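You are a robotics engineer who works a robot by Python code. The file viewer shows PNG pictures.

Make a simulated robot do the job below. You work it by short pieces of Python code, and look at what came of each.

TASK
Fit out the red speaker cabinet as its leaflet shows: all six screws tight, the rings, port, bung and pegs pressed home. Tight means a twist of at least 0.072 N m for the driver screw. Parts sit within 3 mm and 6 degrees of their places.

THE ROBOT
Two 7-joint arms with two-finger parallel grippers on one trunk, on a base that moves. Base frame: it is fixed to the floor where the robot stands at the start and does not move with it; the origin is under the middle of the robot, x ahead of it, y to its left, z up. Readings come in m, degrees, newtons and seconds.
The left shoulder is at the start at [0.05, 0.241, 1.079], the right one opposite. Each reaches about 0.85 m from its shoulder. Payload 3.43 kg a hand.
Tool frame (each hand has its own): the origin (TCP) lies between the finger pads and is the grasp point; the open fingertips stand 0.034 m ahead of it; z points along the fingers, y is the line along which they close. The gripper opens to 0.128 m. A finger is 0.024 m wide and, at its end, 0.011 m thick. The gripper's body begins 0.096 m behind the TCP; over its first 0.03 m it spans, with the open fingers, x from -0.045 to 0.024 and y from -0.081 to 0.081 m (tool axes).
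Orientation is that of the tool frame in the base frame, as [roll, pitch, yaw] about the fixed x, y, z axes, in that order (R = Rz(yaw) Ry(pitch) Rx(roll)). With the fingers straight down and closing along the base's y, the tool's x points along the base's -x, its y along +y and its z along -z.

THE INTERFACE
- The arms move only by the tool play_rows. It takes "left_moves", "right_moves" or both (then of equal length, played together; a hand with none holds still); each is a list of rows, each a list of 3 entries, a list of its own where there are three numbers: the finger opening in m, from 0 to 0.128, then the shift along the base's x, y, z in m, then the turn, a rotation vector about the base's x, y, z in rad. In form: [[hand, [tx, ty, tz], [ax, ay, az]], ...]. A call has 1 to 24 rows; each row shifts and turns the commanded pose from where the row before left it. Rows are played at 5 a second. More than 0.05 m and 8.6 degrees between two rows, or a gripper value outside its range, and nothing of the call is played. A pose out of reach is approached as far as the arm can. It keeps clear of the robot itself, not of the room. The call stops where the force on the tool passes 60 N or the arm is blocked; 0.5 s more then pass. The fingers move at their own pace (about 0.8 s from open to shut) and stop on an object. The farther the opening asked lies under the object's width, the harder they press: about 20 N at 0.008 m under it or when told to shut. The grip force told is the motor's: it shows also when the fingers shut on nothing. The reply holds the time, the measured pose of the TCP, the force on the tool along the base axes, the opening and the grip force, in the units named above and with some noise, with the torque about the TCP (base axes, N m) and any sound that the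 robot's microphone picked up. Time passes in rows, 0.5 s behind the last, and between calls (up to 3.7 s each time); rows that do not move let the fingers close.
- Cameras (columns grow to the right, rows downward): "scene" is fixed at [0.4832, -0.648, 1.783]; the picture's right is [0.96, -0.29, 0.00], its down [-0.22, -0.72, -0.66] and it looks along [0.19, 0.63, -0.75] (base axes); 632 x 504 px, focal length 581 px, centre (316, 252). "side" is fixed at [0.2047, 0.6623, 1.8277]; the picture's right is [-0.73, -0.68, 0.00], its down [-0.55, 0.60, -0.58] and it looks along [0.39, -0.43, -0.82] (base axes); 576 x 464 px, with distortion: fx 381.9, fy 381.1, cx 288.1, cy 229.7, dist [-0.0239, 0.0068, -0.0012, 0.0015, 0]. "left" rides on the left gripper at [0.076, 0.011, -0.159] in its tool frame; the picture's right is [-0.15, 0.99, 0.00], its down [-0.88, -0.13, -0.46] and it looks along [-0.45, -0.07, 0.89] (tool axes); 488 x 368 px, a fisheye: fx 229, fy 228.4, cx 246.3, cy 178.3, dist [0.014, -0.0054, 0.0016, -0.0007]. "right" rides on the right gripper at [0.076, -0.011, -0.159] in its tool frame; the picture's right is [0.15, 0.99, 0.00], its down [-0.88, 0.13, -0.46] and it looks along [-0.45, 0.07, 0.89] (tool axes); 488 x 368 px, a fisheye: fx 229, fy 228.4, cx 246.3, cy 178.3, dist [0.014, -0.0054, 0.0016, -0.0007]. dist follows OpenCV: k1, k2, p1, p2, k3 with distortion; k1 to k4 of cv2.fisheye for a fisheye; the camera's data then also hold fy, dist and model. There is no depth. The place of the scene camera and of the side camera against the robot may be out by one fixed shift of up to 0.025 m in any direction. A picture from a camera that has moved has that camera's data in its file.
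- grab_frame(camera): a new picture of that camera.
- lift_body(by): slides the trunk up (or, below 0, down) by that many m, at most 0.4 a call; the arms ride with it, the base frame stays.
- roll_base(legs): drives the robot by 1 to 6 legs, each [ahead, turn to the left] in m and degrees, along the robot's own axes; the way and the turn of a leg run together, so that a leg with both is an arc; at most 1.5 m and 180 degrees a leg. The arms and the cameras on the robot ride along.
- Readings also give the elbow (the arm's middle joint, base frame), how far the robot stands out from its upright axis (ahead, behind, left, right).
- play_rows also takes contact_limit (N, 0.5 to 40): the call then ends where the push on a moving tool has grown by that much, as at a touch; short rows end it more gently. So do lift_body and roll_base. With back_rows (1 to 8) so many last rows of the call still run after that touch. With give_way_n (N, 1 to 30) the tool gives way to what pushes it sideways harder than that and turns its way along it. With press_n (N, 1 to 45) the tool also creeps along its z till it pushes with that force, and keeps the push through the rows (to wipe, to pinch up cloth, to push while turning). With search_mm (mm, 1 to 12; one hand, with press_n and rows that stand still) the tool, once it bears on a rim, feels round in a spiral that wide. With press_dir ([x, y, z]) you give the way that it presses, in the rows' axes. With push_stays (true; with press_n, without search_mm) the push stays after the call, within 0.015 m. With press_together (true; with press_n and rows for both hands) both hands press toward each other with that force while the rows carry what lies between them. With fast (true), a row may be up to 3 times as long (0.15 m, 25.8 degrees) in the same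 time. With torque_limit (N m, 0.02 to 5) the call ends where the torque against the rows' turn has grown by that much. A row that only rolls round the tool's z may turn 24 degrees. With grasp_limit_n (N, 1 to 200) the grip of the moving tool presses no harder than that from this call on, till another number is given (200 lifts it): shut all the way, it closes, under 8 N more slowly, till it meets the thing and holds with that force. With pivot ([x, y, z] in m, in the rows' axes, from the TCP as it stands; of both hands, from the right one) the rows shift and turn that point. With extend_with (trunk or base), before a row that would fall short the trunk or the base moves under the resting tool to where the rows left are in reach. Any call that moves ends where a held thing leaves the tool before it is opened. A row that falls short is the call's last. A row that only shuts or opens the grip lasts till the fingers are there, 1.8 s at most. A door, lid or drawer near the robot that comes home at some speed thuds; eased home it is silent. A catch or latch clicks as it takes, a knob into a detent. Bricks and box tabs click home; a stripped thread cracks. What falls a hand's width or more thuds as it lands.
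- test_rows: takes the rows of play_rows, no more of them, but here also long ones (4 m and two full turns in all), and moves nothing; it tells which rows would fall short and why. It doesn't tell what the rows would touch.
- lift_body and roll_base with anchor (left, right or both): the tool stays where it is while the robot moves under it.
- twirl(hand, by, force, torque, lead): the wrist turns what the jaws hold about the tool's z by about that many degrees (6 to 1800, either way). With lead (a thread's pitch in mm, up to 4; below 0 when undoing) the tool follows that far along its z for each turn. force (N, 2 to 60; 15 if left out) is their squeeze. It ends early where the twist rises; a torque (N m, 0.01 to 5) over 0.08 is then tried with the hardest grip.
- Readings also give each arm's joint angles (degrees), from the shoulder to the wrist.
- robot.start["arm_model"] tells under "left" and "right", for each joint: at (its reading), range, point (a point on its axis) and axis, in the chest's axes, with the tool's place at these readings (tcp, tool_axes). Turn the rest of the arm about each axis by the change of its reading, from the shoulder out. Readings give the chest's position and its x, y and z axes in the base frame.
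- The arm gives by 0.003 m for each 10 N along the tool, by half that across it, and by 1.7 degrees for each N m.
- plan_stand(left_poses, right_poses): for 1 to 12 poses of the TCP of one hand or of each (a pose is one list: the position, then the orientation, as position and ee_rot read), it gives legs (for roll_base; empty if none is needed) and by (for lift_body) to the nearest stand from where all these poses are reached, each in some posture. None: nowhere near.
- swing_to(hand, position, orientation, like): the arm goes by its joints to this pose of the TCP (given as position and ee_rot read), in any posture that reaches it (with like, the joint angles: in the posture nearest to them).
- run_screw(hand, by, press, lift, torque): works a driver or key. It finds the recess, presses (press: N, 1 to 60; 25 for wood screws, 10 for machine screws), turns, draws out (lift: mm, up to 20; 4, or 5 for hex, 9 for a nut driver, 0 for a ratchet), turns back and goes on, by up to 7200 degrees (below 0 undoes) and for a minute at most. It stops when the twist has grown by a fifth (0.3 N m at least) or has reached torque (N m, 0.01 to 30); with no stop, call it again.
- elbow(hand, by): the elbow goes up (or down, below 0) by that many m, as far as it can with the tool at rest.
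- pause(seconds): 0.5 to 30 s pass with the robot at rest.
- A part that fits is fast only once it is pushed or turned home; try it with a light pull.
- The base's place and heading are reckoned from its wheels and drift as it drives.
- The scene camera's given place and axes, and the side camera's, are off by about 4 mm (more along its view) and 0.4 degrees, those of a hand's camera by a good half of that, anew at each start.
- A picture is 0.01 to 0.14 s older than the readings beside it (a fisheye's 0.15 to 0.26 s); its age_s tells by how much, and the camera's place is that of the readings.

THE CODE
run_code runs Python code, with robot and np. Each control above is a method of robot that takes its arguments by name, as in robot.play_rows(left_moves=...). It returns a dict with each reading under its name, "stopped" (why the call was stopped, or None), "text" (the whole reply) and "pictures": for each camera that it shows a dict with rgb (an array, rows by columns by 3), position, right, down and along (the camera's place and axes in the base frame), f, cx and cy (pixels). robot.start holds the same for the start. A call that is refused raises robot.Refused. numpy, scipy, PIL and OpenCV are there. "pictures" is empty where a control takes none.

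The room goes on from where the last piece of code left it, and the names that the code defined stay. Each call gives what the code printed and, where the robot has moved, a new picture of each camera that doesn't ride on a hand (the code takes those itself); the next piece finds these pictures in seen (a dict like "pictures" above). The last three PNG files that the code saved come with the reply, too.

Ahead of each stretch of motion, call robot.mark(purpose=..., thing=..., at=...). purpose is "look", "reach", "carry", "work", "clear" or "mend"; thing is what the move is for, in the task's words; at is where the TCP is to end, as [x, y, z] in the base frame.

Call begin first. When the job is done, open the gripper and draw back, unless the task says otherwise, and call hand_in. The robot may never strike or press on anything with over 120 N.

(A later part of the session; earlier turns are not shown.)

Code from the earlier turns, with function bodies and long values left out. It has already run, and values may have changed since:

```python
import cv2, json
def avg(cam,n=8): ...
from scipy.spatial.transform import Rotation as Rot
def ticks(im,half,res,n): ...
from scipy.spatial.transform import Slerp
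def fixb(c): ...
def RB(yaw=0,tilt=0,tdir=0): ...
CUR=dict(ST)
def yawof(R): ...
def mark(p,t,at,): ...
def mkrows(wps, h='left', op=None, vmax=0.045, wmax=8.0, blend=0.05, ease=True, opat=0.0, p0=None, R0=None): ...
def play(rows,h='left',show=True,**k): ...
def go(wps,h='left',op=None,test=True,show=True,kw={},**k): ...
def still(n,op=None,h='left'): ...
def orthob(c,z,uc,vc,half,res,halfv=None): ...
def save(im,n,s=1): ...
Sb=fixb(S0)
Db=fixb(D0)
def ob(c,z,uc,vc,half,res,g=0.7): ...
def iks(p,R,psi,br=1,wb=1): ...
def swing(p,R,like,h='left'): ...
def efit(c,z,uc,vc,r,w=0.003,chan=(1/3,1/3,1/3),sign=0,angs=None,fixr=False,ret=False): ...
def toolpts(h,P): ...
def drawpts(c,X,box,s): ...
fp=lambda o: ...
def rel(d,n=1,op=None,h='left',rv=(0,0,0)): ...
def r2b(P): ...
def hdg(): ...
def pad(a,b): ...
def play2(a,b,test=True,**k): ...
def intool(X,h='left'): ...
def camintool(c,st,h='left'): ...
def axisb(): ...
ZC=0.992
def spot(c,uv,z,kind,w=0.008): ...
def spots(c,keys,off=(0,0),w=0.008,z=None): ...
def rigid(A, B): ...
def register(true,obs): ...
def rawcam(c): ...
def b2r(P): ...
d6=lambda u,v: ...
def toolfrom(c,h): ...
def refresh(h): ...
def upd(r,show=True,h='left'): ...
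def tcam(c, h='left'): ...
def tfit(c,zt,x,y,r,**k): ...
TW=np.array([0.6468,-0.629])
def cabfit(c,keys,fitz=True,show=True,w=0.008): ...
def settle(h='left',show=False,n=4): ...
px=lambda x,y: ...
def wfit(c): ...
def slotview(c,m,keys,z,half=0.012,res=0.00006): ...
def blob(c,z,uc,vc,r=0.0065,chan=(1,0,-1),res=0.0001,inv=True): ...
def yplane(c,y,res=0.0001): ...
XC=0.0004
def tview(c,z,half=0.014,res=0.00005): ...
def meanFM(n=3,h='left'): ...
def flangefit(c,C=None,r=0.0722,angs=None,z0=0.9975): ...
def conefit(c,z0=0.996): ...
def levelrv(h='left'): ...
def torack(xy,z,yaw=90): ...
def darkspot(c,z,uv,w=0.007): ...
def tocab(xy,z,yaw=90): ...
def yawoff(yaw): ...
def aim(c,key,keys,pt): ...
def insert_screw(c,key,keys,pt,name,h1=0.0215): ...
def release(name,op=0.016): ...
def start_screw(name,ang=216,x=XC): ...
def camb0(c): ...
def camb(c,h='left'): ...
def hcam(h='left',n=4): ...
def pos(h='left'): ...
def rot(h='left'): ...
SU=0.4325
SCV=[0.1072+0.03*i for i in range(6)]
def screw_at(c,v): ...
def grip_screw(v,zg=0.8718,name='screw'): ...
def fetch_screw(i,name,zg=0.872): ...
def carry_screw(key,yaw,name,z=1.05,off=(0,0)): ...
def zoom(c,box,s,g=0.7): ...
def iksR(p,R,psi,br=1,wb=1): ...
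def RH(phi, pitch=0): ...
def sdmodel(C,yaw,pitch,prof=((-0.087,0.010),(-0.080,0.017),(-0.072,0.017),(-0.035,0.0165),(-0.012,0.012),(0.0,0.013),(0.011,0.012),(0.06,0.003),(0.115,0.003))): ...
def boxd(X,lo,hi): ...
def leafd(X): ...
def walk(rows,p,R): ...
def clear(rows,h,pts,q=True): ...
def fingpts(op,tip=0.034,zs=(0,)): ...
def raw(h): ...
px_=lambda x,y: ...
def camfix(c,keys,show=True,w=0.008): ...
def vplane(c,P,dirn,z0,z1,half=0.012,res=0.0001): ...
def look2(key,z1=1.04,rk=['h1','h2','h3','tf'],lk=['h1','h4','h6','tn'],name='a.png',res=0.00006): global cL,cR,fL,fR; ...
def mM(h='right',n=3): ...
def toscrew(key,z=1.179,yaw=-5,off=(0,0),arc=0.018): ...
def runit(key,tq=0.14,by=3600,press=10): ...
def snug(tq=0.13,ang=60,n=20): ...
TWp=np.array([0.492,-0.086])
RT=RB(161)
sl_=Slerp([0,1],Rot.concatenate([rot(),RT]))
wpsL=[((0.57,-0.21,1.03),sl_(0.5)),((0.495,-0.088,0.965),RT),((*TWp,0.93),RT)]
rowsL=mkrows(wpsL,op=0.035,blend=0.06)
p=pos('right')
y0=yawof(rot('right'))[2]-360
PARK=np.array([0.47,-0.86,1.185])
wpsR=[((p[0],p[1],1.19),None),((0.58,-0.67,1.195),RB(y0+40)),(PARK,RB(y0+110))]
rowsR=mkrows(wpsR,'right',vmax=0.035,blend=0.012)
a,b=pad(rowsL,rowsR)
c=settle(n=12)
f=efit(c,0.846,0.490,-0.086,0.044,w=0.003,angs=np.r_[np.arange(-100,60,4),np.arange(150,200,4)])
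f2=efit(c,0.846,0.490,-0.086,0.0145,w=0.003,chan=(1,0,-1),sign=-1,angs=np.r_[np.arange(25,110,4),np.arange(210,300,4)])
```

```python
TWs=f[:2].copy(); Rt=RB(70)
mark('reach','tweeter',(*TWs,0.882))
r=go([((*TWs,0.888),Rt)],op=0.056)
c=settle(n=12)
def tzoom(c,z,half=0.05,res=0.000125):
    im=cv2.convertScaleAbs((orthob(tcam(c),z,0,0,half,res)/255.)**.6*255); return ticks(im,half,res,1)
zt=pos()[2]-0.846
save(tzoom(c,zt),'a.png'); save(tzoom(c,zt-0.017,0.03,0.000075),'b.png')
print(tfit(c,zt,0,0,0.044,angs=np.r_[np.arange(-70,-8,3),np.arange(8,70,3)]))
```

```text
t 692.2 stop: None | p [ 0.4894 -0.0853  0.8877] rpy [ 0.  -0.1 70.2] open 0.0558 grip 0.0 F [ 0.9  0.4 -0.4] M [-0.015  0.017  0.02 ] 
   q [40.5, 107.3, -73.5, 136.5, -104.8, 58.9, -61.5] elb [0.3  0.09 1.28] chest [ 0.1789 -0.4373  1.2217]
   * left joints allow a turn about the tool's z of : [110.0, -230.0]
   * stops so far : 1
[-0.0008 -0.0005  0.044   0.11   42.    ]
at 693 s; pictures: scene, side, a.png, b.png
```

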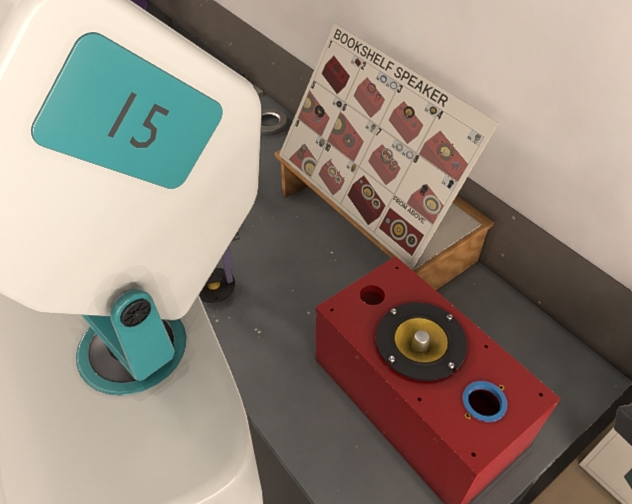

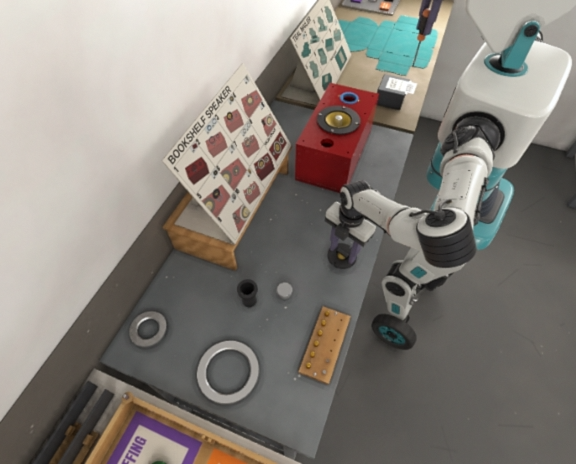

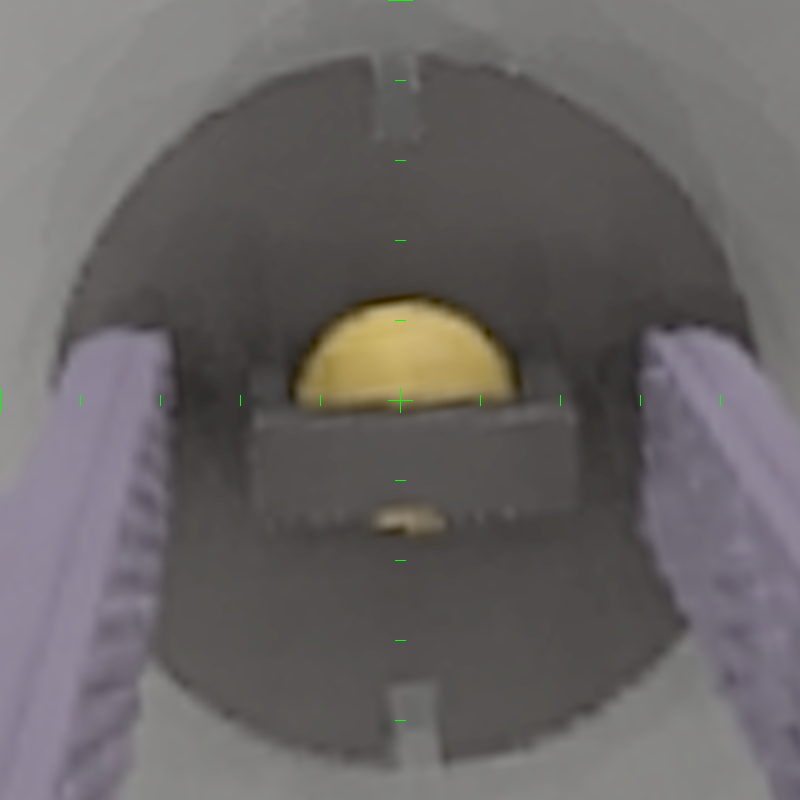

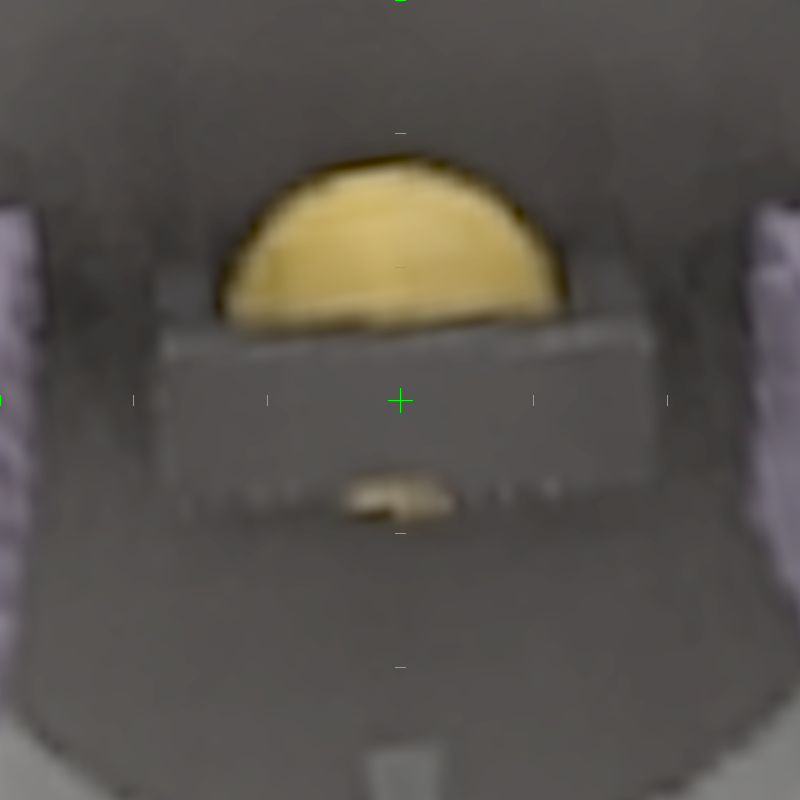

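```python
d=rot().apply([-0.001,-0.0005,0]); d[2]=0.882-pos()[2]
r=play(rel(d,3,rv=(0,0,-2)),contact_limit=3)
if not r['stopped']:
    r=play(still(2,op=0.0))
c=hcam(n=12); zt=pos()[2]-0.846; ZT_TW=zt
save(tzoom(c,zt),'a.png'); print(zt,tfit(c,zt,0,0,0.044,angs=np.r_[np.arange(-70,-8,3),np.arange(8,70,3),np.arange(155,172,3),np.arange(188,205,3)]))
```

```text
t 693.7 stop: None | p [ 0.4902 -0.0844  0.8816] rpy [ 0.  -0.2 68.1] open 0.0558 grip 0.0 F [1.2 0.6 0.3] M [ 0.03   0.021 -0.03 ] 
   q [39.8, 106.5, -73.9, 135.8, -105.8, 58.3, -63.2] elb [0.31 0.09 1.28] chest [ 0.179  -0.4374  1.2217]
   * left joints allow a turn about the tool's z of : [110.0, -230.0]
   * stops so far : 1
t 695.1 stop: None | p [ 0.4899 -0.0848  0.8817] rpy [ 0.1 -0.2 68.1] open 0.038 grip 19.6 F [-0.6 -0.7  1.7] M [-0.009  0.004  0.04 ] 
   q [39.8, 106.5, -73.9, 135.8, -105.8, 58.3, -63.2] elb [0.31 0.09 1.28] chest [ 0.1787 -0.4376  1.2218]
   * left_mean force : [0.18, 0.02, 0.4]
   * right_mean force : [0.04, 0.03, -0.73]
   * left joints allow a turn about the tool's z of : [110.0, -230.0]
   * stops so far : 1
0.03570007706534983 [ 0.0001  0.      0.0444  0.1037 54.    ]
at 695 s; pictures: scene, side, a.png
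```

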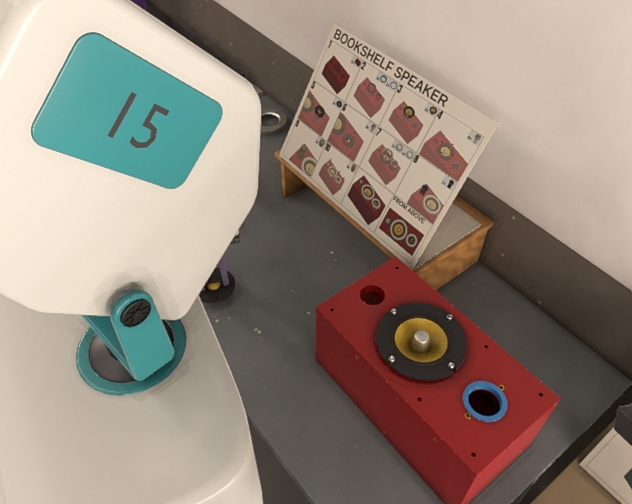

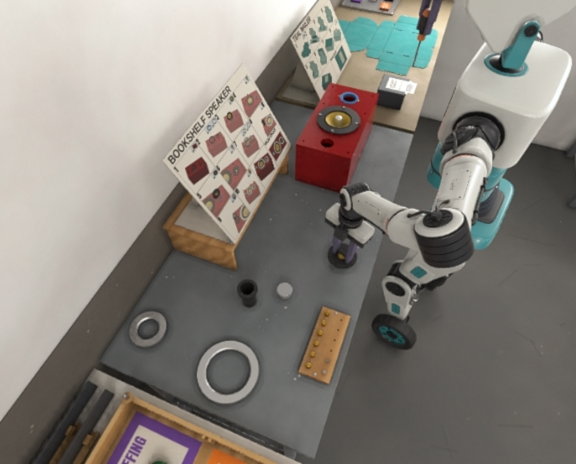

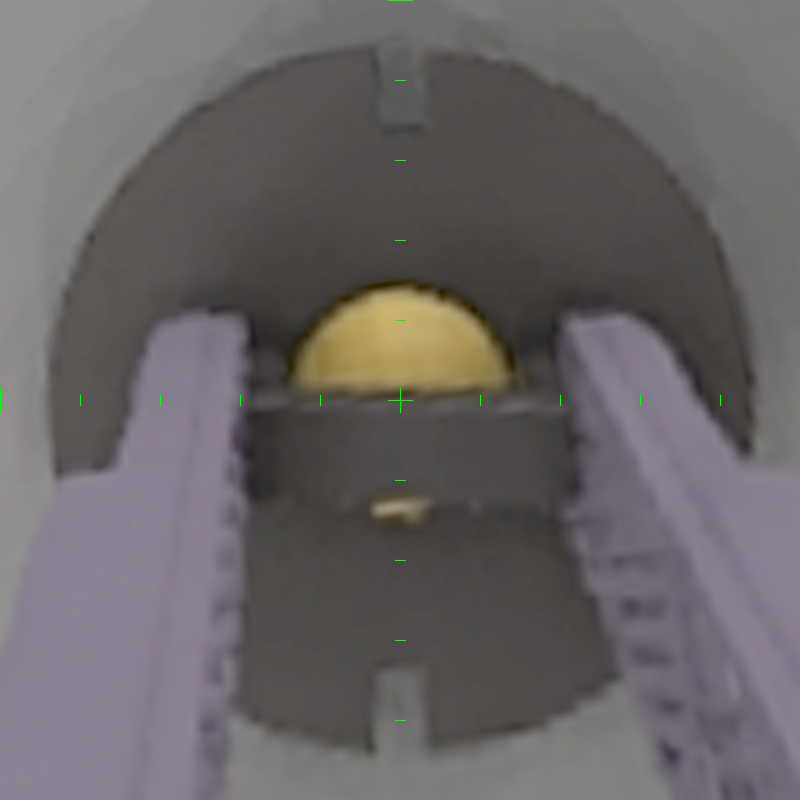

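```python
p=pos(); y0=yawof(rot())[2]; fy=lambda t:RB(y0*(1-t))
wps=[((p[0]+0.005,p[1],0.925),None),((0.58,-0.13,1.01),fy(.2)),((0.61,-0.27,1.105),fy(.5)),((*TW,1.10),fy(1)),((*TW,1.068),fy(1))]
TWB=np.array([[r_*np.cos(a),r_*np.sin(a),z] for r_,z in((0.044,0.039),(0.025,0.06)) for a in np.radians(np.arange(0,360,30))])
rows=mkrows(wps,blend=0.06); clear(rows,'left',TWB)
mark('carry','tweeter',(*TW,1.033))
r=go(wps,blend=0.06)
c=settle(n=12); save(c['rgb'],'a.png',2); save(tzoom(c,ZT_TW),'b.png')
```

```text
0 [ 0.49  -0.085  0.882] cab body 0.207 obj 0.222 | leaf 0.189 0.256 [ -70.   68.   49.  136. -111.   81.  -71.]
1 [ 0.493 -0.085  0.906] cab body 0.207 obj 0.221 | leaf 0.191 0.244 [ -75.   69.   59.  137. -107.   82.  -71.]
2 [ 0.512 -0.094  0.942] cab body 0.200 obj 0.208 | leaf 0.185 0.214 [-83.  74.  73. 136. -98.  85. -71.]
3 [ 0.541 -0.109  0.971] cab body 0.190 obj 0.189 | leaf 0.173 0.180 [-93.  81.  90. 133. -92.  87. -73.]
4 [ 0.567 -0.129  1.   ] cab body 0.183 obj 0.169 | leaf 0.165 0.154 [-149.   86.  150.  129.  -87.   89.  -74.]
5 [ 0.584 -0.158  1.028] cab body 0.168 obj 0.140 | leaf 0.165 0.141 [ 136.   83. -130.  126.  -82.   91.  -75.]
6 [ 0.593 -0.193  1.053] cab body 0.134 obj 0.109 | leaf 0.165 0.141 [ 122.   76. -112.  124.  -78.   94.  -75.]
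7 [ 0.601 -0.228  1.077] cab body 0.107 obj 0.084 | leaf 0.171 0.145 [ 117.   68. -103.  121.  -75.   96.  -75.]
8 [ 0.608 -0.267  1.095] cab body 0.088 obj 0.066 | leaf 0.175 0.147 [113.  60. -96. 118. -73.  97. -75.]
9 [ 0.614 -0.31   1.103] cab body 0.078 obj 0.052 | leaf 0.176 0.146 [110.  52. -91. 114. -73.  98. -74.]
10 [ 0.619 -0.353  1.104] cab body 0.078 obj 0.052 | leaf 0.174 0.143 [107.  44. -89. 110. -74.  98. -75.]
11 [ 0.623 -0.396  1.103] cab body 0.077 obj 0.051 | leaf 0.179 0.142 [105.  36. -87. 104. -75.  98. -76.]
12 [ 0.627 -0.44   1.103] cab body 0.077 obj 0.051 | leaf 0.188 0.149 [104.  28. -86.  98. -77.  99. -78.]
13 [ 0.632 -0.483  1.102] cab body 0.076 obj 0.050 | leaf 0.199 0.165 [103.  20. -85.  90. -78.  99. -82.]
14 [ 0.636 -0.527  1.101] cab body 0.075 obj 0.049 | leaf 0.217 0.188 [102.  12. -85.  82. -79.  99. -87.]
15 [ 0.641 -0.57   1.101] cab body 0.075 obj 0.049 | leaf 0.231 0.218 [102.   3. -85.  71. -81.  99. -93.]
16 [ 0.645 -0.614  1.1  ] cab body 0.074 obj 0.048 | leaf 0.252 0.249 [ 101.   -6.  -85.   58.  -82.   99. -101.]
17 [ 0.647 -0.629  1.081] cab body 0.055 obj 0.029 | leaf 0.255 0.257 [ 100.   -9.  -86.   54.  -84.   98. -104.]
18 [ 0.647 -0.629  1.068] cab body 0.042 obj 0.016 | leaf 0.250 0.254 [  99.   -9.  -87.   55.  -84.   97. -103.]
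t 699.1 stop: None | p [ 0.6472 -0.6269  1.0684] rpy [-0.1  0.   0.2] open 0.038 grip 20.2 F [-0.2  0.4 -2.7] M [-0.004 -0.009  0.01 ] 
   q [96.9, -8.4, -84.8, 55.3, -86.6, 97.1, -103.0] elb [ 0.56 -0.34  1.26] chest [ 0.1794 -0.438   1.2249]
   * left joints allow a turn about the tool's z of : [60.0, -280.0]
   * stops so far : 1
at 700 s; pictures: scene, side, a.png, b.png
```

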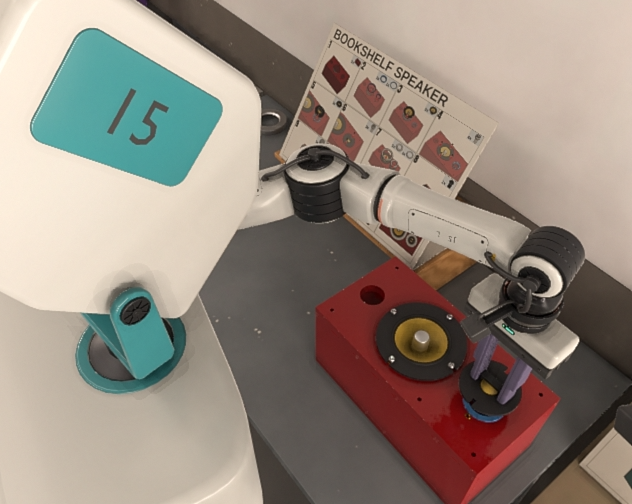

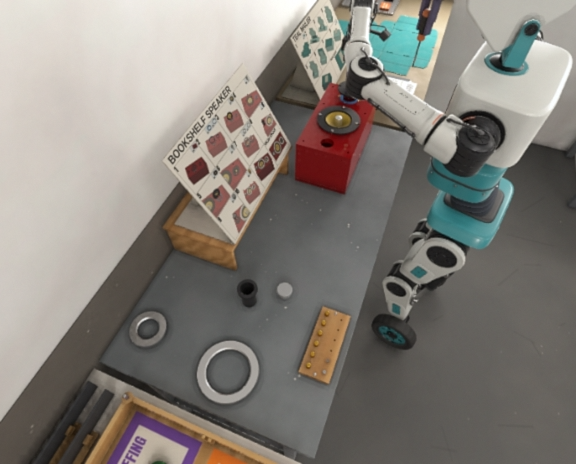

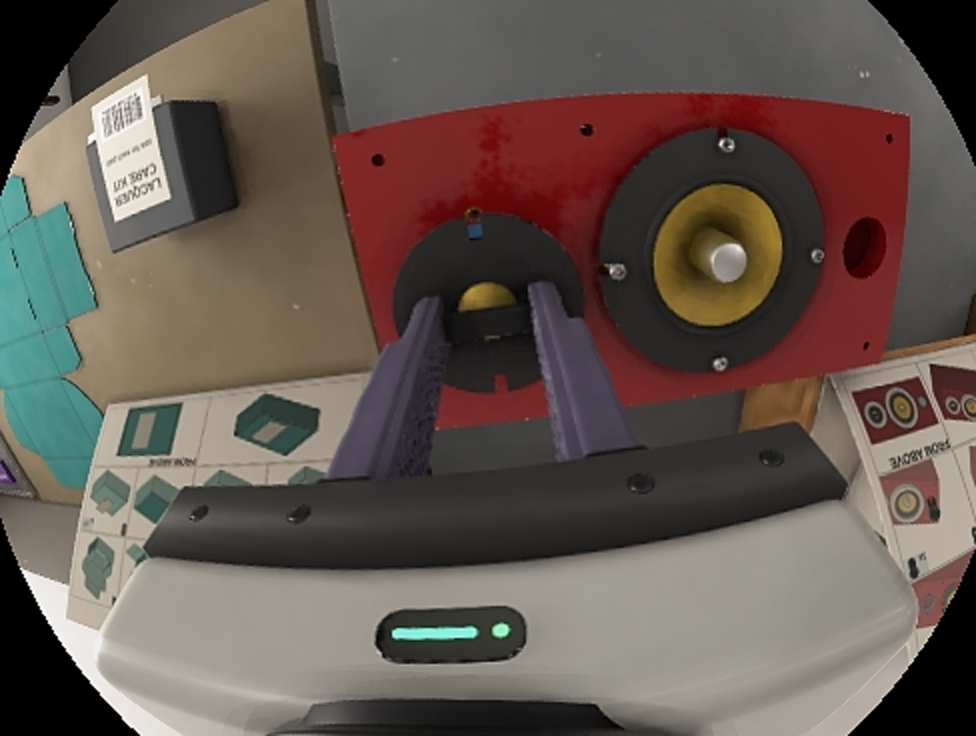

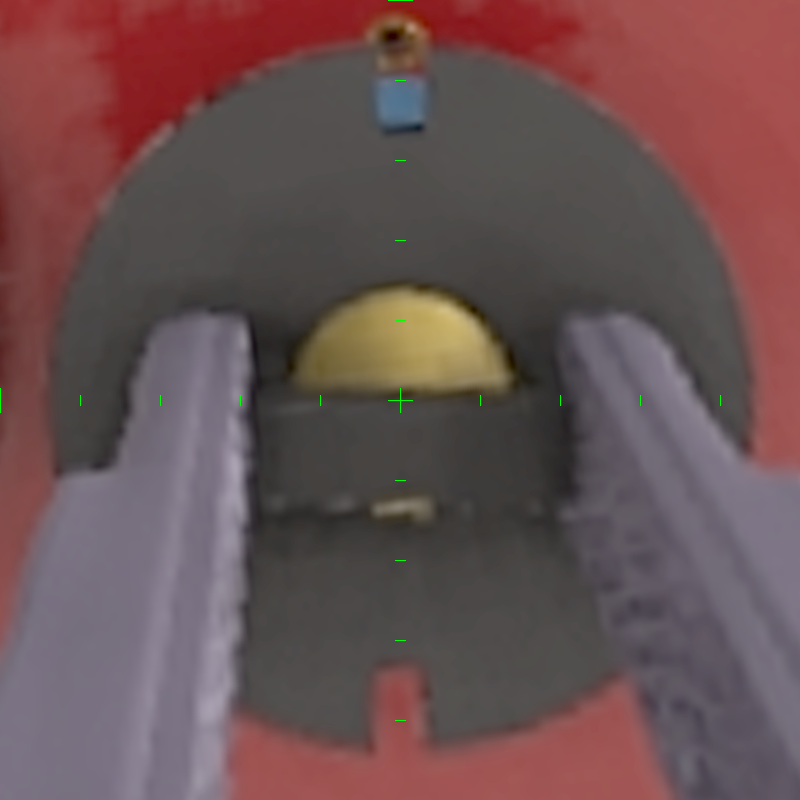

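```python
def aimp(c,P,keys,pt):
    m,q,uv=cabfit(c,keys); t=toolpts('left',pt); d=m(P)-t[:2]; h=t[2]-ZC-q[3]
    print('aim',np.round(d*1000,2),'point over baffle',round(h*1000,1),'yaw err',round(np.degrees(q[2])-yawof(rot())[2],2)); return d,h,q
KT=['h1','h2','h3','h5']; ptT=[0.0001,0,ZT_TW]
d,h,q=aimp(c,TW,KT,ptT)
r=play(rel((d[0],d[1],0.031-h),3,rv=levelrv()+[0,0,np.degrees(q[2])-yawof(rot())[2]-0.2]),contact_limit=3)
c=settle(n=12); d,h,q=aimp(c,TW,KT,ptT); save(tzoom(c,ZT_TW),'b.png')
```

```text
cab du,dv mm [-0.84  0.15] deg -0.091 dz 1.89 {'h1': [-0.11, -0.0], 'h2': [0.06, 0.08], 'h3': [0.01, -0.1], 'h5': [0.02, 0.05]}
aim [-1.47 -2.23] point over baffle 39.1 yaw err -0.32
t 700.5 stop: None | p [ 0.6467 -0.6299  1.0601] rpy [-0.1  0.2 -0.2] open 0.038 grip 20.0 F [-0.1 -0.1 -3.3] M [ 0.009 -0.004  0.01 ] 
   q [96.2, -8.8, -85.2, 55.1, -87.0, 96.6, -103.3] elb [ 0.56 -0.34  1.26] chest [ 0.1795 -0.4381  1.2249]
   * left joints allow a turn about the tool's z of : [60.0, -270.0]
   * stops so far : 1
cab du,dv mm [-0.45 -0.84] deg -0.088 dz 0.44 {'h1': [-0.21, -0.08], 'h2': [0.1, 0.1], 'h3': [0.07, 0.08], 'h5': [-0.04, -0.07]}
aim [-0.28  0.31] point over baffle 32.1 yaw err 0.11
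at 701 s; pictures: scene, side, b.png
```

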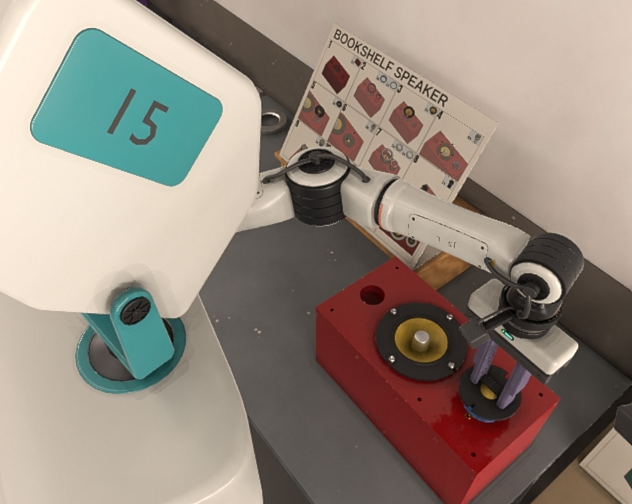

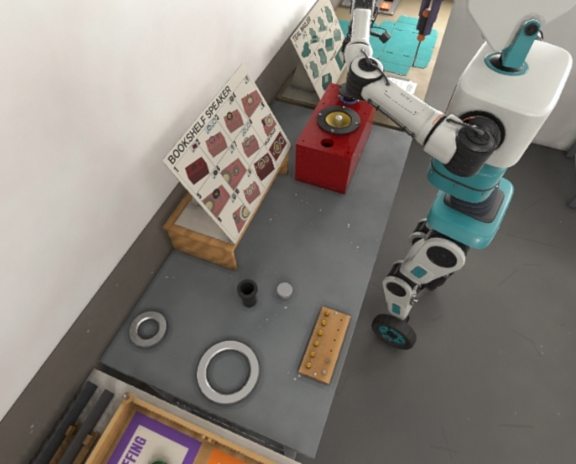

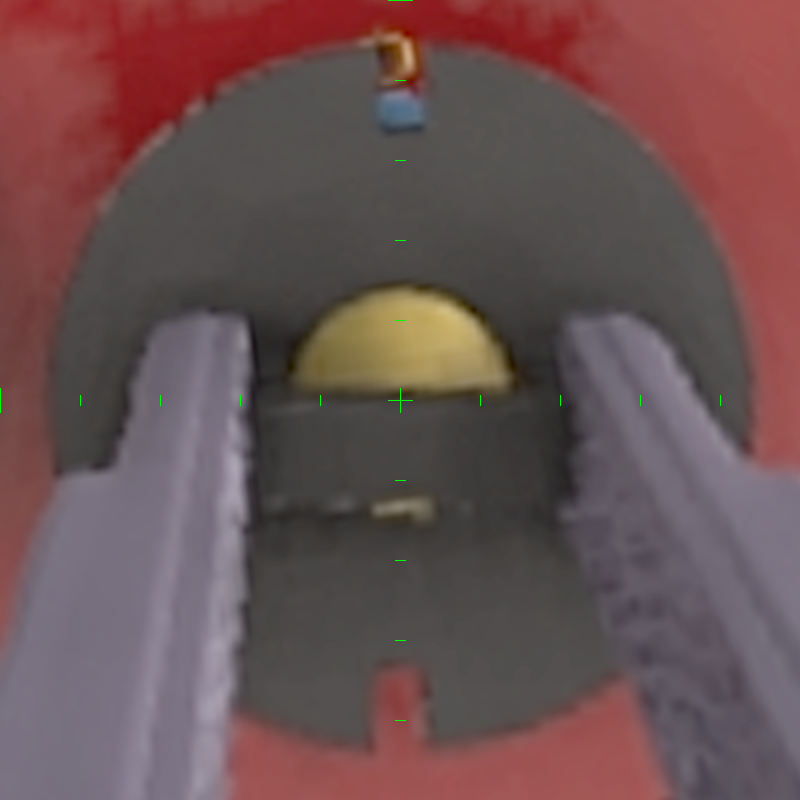

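```python
r=play(rel((d[0],d[1],-0.004),2)+rel((0,0,-(h-0.004-0.0085)),12),contact_limit=3)
c=settle(n=12); d,h,q=aimp(c,TW,KT,ptT); print(CUR['left_mean force'])
mm,_,_=cabfit(c,KT,show=False)
save(tzoom(c,ZT_TW),'b.png'); save(slotview(c,mm,['tn','tf'],ZC+q[3]),'a.png')
```

```text
t 704.2 stop: None | p [ 0.646  -0.6291  1.0372] rpy [-0.2  0.2 -0.3] open 0.038 grip 20.5 F [ 0.5 -0.2 -2.5] M [-0.007 -0.019  0.01 ] 
   q [94.0, -8.1, -86.5, 56.6, -88.1, 94.4, -102.7] elb [ 0.56 -0.34  1.25] chest [ 0.1795 -0.438   1.2249]
   * left joints allow a turn about the tool's z of : [70.0, -270.0]
   * stops so far : 1
cab du,dv mm [-1.24 -0.82] deg -0.133 dz 1.38 {'h1': [-0.18, -0.08], 'h2': [0.07, 0.21], 'h3': [0.04, -0.05], 'h5': [0.01, 0.02]}
aim [-0.31 -0.6 ] point over baffle 8.3 yaw err 0.13
[-0.16, -0.31, -2.65]
at 705 s; pictures: scene, side, b.png, a.png
```

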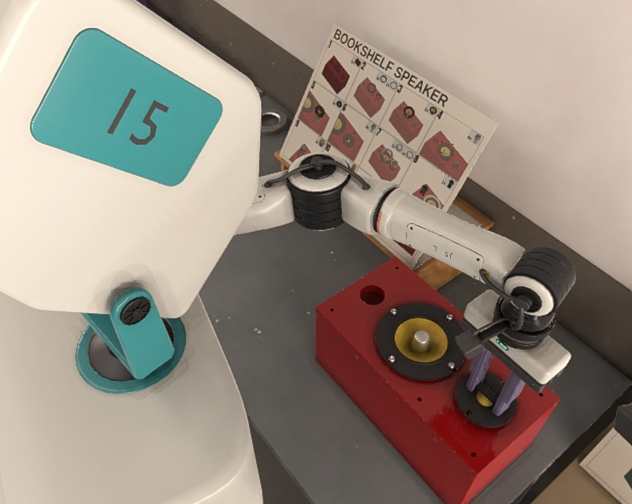

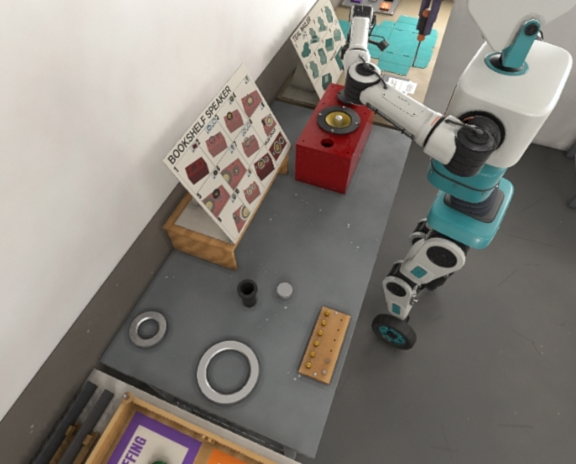

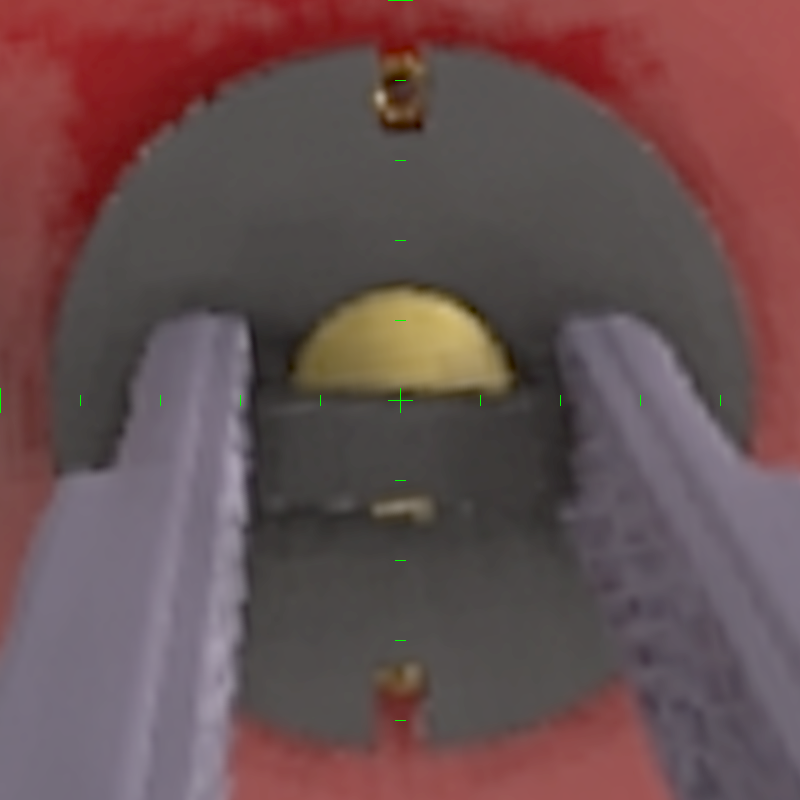

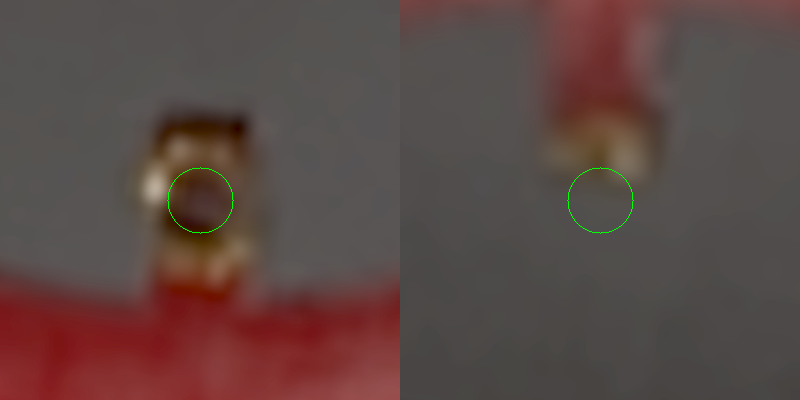

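```python
r=play(rel((d[0]*.7,d[1]*.5,-0.001),1)+rel((0,0,-0.006),6),contact_limit=3)
mark('work','tweeter',pos())
r=play(still(4),press_n=8)
c=settle(n=12); d,h,q=aimp(c,TW,KT,ptT); print(CUR['left_mean force'], tfit(c,ZT_TW,0,0,0.044,angs=np.r_[np.arange(-70,-8,3),np.arange(8,70,3),np.arange(155,172,3),np.arange(188,205,3)]))
save(tzoom(c,ZT_TW),'b.png')
```

```text
t 706.7 stop: stopped in row 7 (left hand): the force on the tool changed by as much as was asked; the commanded pose now lies on the row's line, as far along as the tool got | p [ 0.6465 -0.6311  1.0317] rpy [-0.1  0.1 -0.2] open 0.038 grip 19.9 F [ 0.5  0.8 -1.9] M [ 0.036 -0.046  0.   ] 
   q [93.6, -8.1, -86.8, 56.6, -88.4, 94.1, -102.7] elb [ 0.56 -0.34  1.25] chest [ 0.1794 -0.438   1.2249]
   * left joints allow a turn about the tool's z of : [70.0, -270.0]
   * stops so far : 1
   * stopped in row 7 (left hand) : the force on the tool changed by as much as was asked; the commanded pose now lies on the row's line, as far along as the tool got
t 707.6 stop: None | p [ 0.6461 -0.6306  1.0327] rpy [-0.1 -0.2 -0.4] open 0.038 grip 19.5 F [ 0.8 -1.6  5.1] M [ 0.2   -0.121 -0.03 ] 
   q [93.7, -8.1, -86.9, 56.9, -88.6, 94.0, -102.5] elb [ 0.56 -0.34  1.25] chest [ 0.1791 -0.4381  1.2249]
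   * left_mean force : [1.78, -0.62, 3.86]
   * right_mean force : [-0.02, -0.02, -0.95]
   * left joints allow a turn about the tool's z of : [70.0, -270.0]
   * stops so far : 1
cab du,dv mm [-0.2  -1.73] deg -0.167 dz 0.93 {'h1': [-0.07, -0.07], 'h2': [0.05, 0.11], 'h3': [-0.01, 0.02], 'h5': [0.03, -0.02]}
aim [ 0.12 -0.1 ] point over baffle 4.1 yaw err 0.19
[1.71, -0.67, 5.25] [ 0.     -0.0005  0.0443  0.3103 53.    ]
at 708 s; pictures: scene, side, b.png
```

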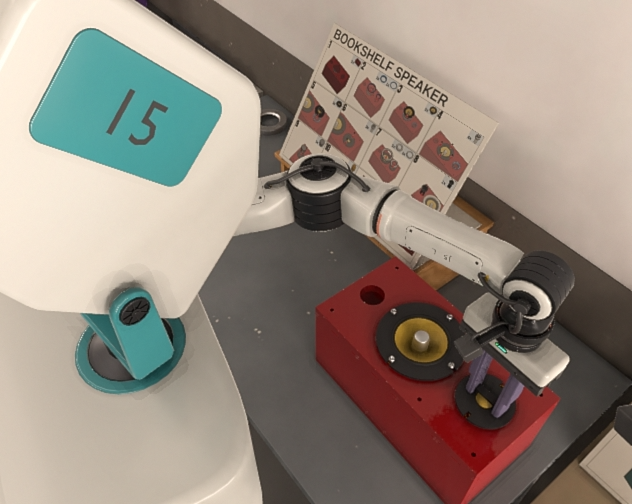

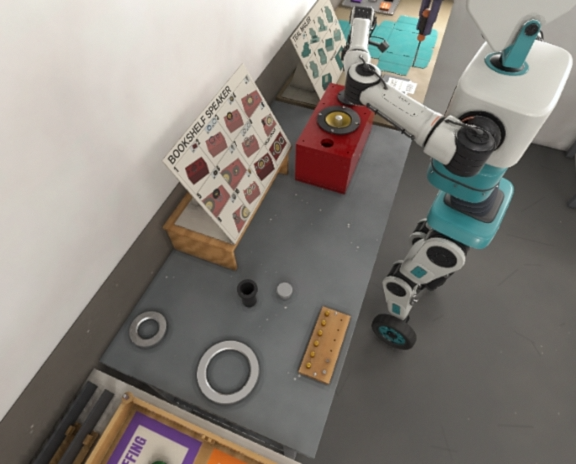

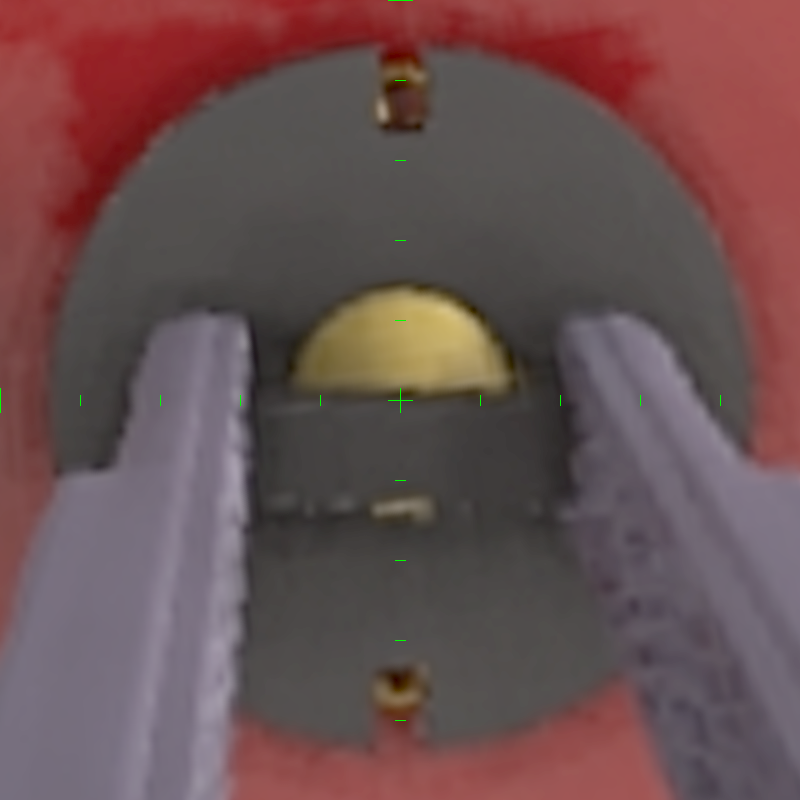

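```python
mark('clear','tweeter',pos()+[0,0,0.03])
r=play(rel((0,0,0.0005),2,op=0.054),show=False)
mark('reach','screw 5',(SU,SCV[4],0.884))
r=go(torack((SU,SCV[4]+XC),0.884),op=0.02,blend=0.03,opat=1.1)
c=settle(n=8); print(screw_at(c,SCV[4])); save(ob(c,0.8436,SU,SCV[4],0.04,0.0001),'a.png')
S=fixb(avg('scene')); save(ob(S,ZC+0.005,*TW,0.06,0.00015),'b.png'); print(efit(S,ZC+0.005,*TW,0.044))
```

```text
t 714.4 stop: None | p [0.4349 0.229  0.8799] rpy [-0.2  0.3 90. ] open 0.02 grip 0.0 F [-0.7 -0.2 -0.1] M [ 0.03  -0.033  0.01 ] 
   q [87.5, 122.7, -109.6, 84.1, -85.9, 68.4, -117.0] elb [0.19 0.09 1.22] chest [ 0.1772 -0.438   1.2253]
   * left joints allow a turn about the tool's z of : [50.0, -290.0]
   * stops so far : 1
[0.433  0.2258 0.0046]
[ 0.6474 -0.6279  0.0437  0.4518 84.    ]
at 715 s; pictures: scene, side, a.png, b.png
```

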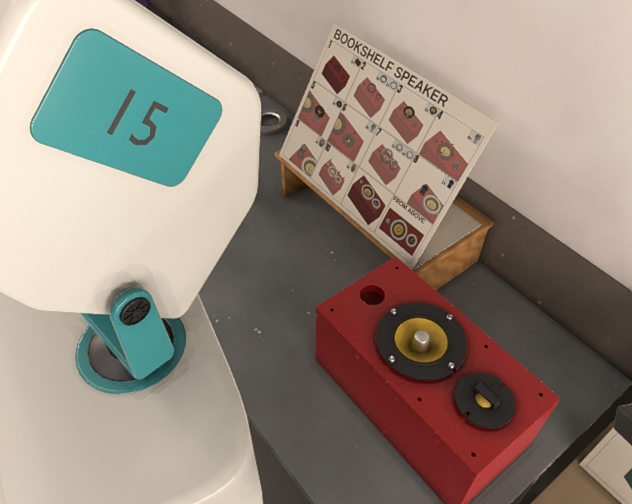

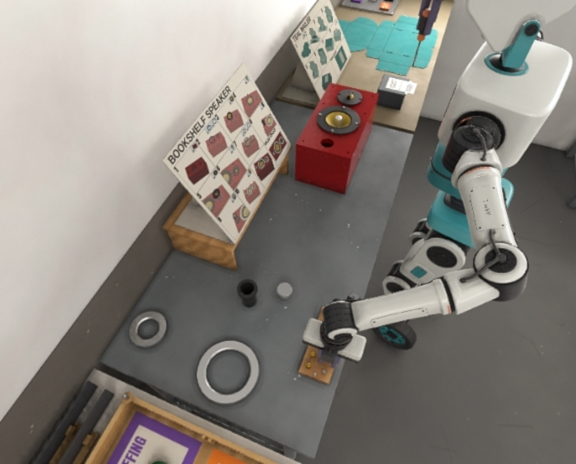

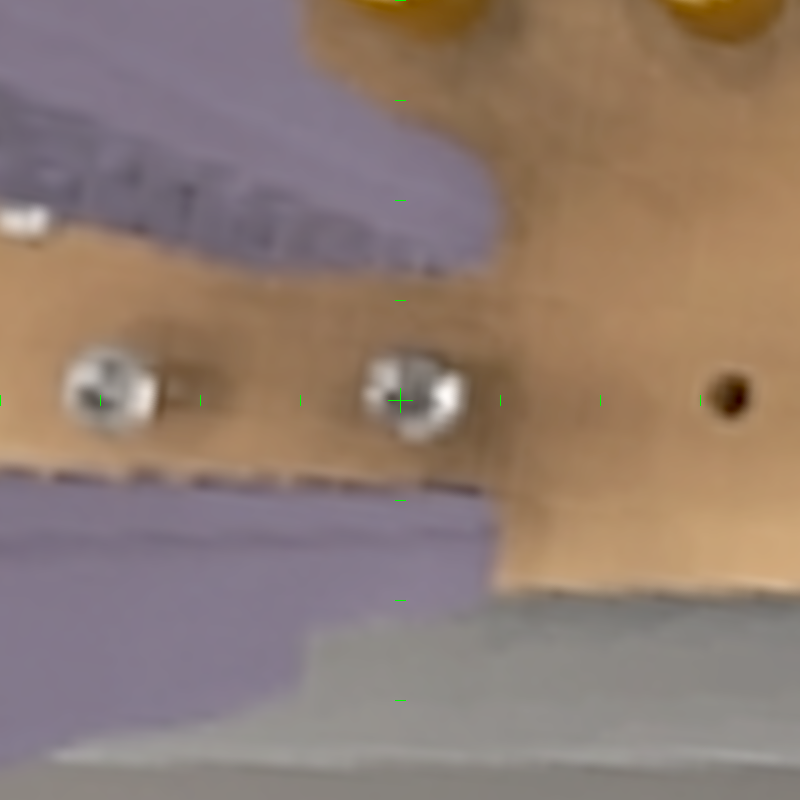

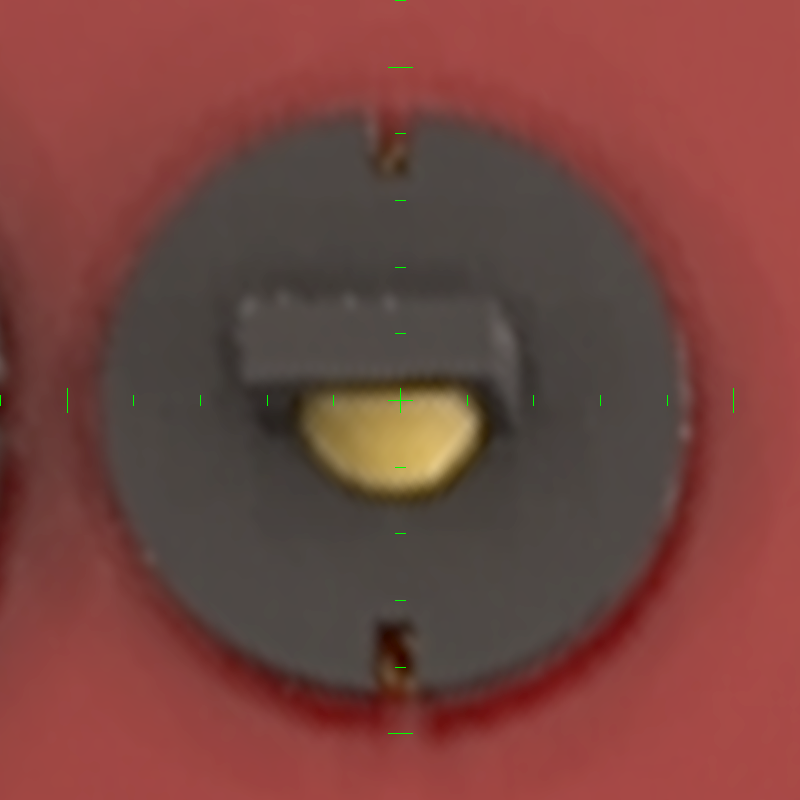

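```python
c0=grip_screw(SCV[4],zg=0.872,name='screw 5')
assert 0.0074<CUR['left_opening']<0.009
c1=hcam(n=8)
c2=carry_screw('tn',180,'screw 5')
save(np.hstack([tview(c1,0.0284),tview(c2,0.0284)]),'a.png'); save(c2['rgb'],'b.png',2)
d,h=aim(c2,'tn',['h2','h4','h6'],[0.0004,0,0.043])
```

```text
at [0.4336 0.2279 0.8706] screw [0.4339 0.2273 0.0045] in tool [ 0.0005 -0.0002  0.027 ] stop None
t 717.5 stop: None | p [0.4336 0.2279 0.8706] rpy [-0.2  0.2 90.1] open 0.0086 grip 20.0 F [0.4 0.2 0.6] M [ 0.013 -0.048  0.01 ] 
   q [87.8, 122.3, -111.6, 83.8, -85.8, 66.7, -116.9] elb [0.19 0.08 1.22] chest [ 0.1772 -0.4379  1.2255]
   * left_mean force : [0.05, 0.21, -0.01]
   * right_mean force : [-0.01, -0.04, -0.89]
   * left joints allow a turn about the tool's z of : [50.0, -290.0]
   * stops so far : 1
t 723.9 stop: None | p [ 0.6111 -0.6287  1.0492] rpy [ -0.1   0.3 179.8] open 0.0086 grip 20.1 F [-0.1  0.1  0.3] M [ 0.034 -0.024  0.   ] 
   q [96.2, -6.7, -87.1, 65.6, -85.5, 94.6, 85.1] elb [ 0.56 -0.34  1.26] chest [ 0.1773 -0.4372  1.2254]
   * left joints allow a turn about the tool's z of : [250.0, -90.0]
   * stops so far : 1
cab du,dv mm [ 1.1  -0.48] deg -0.075 dz 0.77 {'h2': [-0.01, -0.01], 'h4': [0.02, 0.02], 'h6': [-0.01, -0.02]}
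aim [-0.56 -0.96] fingertips over baffle 25.3
at 724 s; pictures: scene, side, a.png, b.png
```

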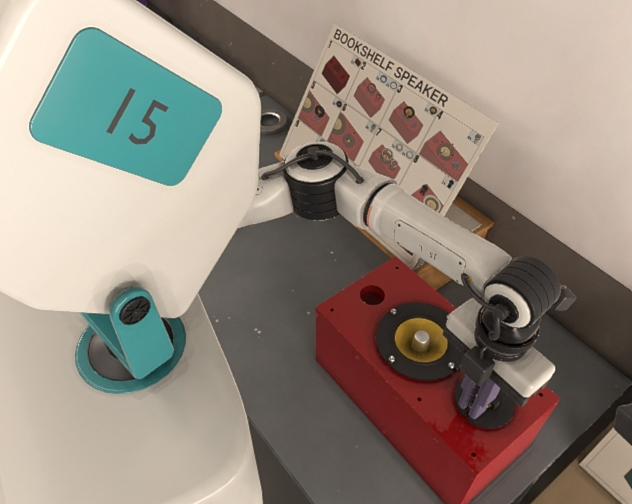

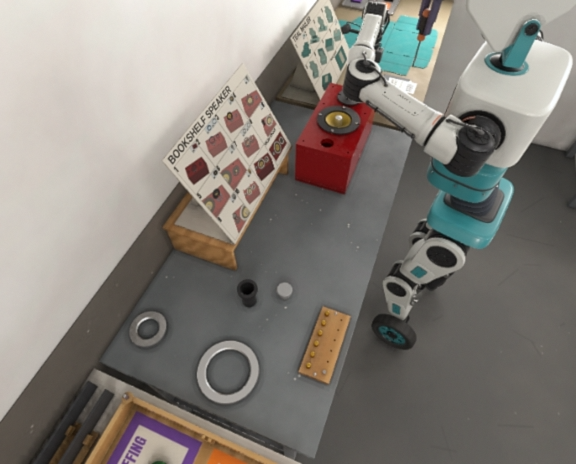

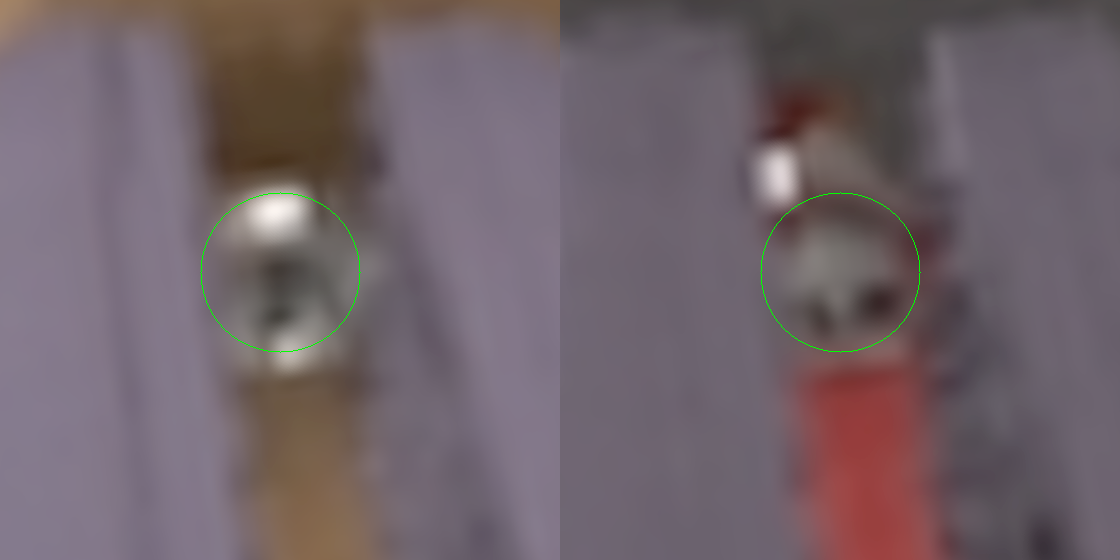

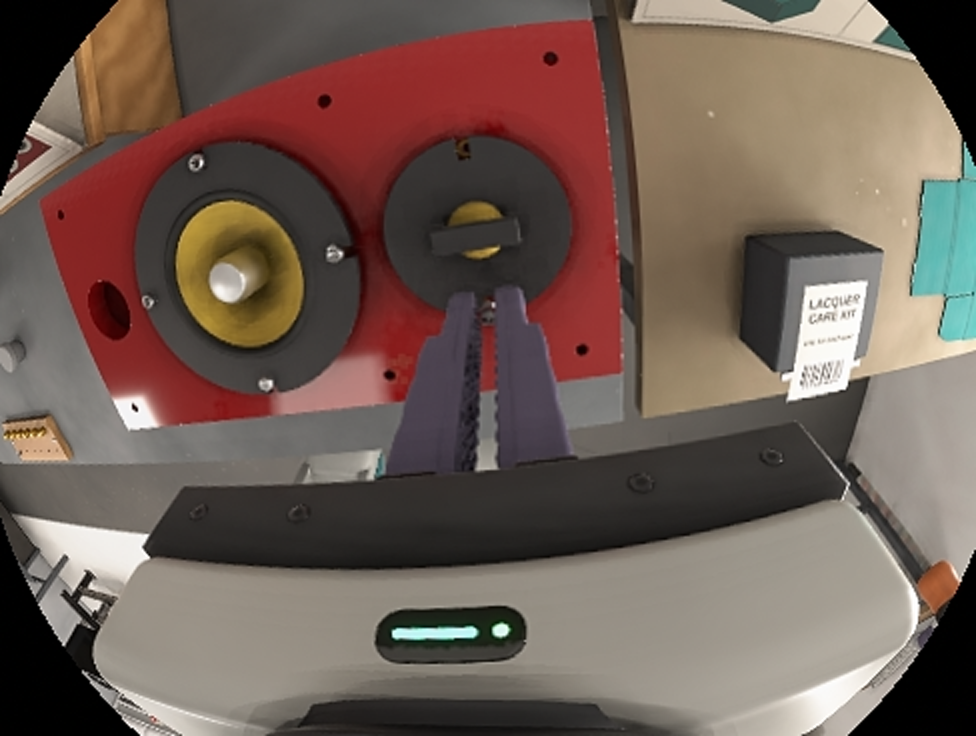

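```python
KN=['h2','h4','h6','h5','h3']
c3,d,h=insert_screw(c2,'tn',KN,[0.0006,0,0.043],'screw 5',h1=0.0205)
save(tview(c3,0.0284),'a.png')
```

```text
cab du,dv mm [ 1.2  -0.32] deg -0.109 dz 0.52 {'h2': [0.04, -0.16], 'h4': [-0.02, 0.01], 'h6': [-0.17, 0.03], 'h5': [0.23, -0.0], 'h3': [-0.0, 0.08]}
aim [-0.73 -0.77] fingertips over baffle 25.6
cab du,dv mm [ 0.25 -1.92] deg -0.165 dz 0.67 {'h2': [-0.28, -0.1], 'h4': [0.0, 0.02], 'h6': [-0.11, 0.17], 'h5': [0.11, -0.1], 'h3': [0.08, 0.01]}
aim [-0.61 -0.11] fingertips over baffle 21.2
t 729.3 stop: stopped in row 15 (left hand): the force on the tool changed by as much as was asked; the commanded pose now lies on the row's line, as far along as the tool got | p [ 0.6097 -0.6294  1.0323] rpy [ -0.2   0.2 179.7] open 0.0086 grip 19.4 F [-0.4  0.1  0.9] M [ 0.026  0.011 -0.02 ] 
   q [94.7, -6.6, -88.2, 66.3, -86.4, 93.2, 85.5] elb [ 0.56 -0.33  1.25] chest [ 0.1774 -0.4372  1.2254]
   * left joints allow a turn about the tool's z of : [250.0, -90.0]
   * stops so far : 1
   * stopped in row 15 (left hand) : the force on the tool changed by as much as was asked; the commanded pose now lies on the row's line, as far along as the tool got
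cab du,dv mm [ 0.92 -0.68] deg -0.114 dz 0.42 {'h2': [0.18, -0.05], 'h4': [-0.06, -0.05], 'h6': [-0.07, 0.04], 'h5': [0.25, 0.05], 'h3': [-0.09, 0.01]}
aim [ 0.5  -0.32] fingertips over baffle 8.7
[-0.33, 0.21, 0.0]
at 730 s; pictures: scene, side, a.png
```

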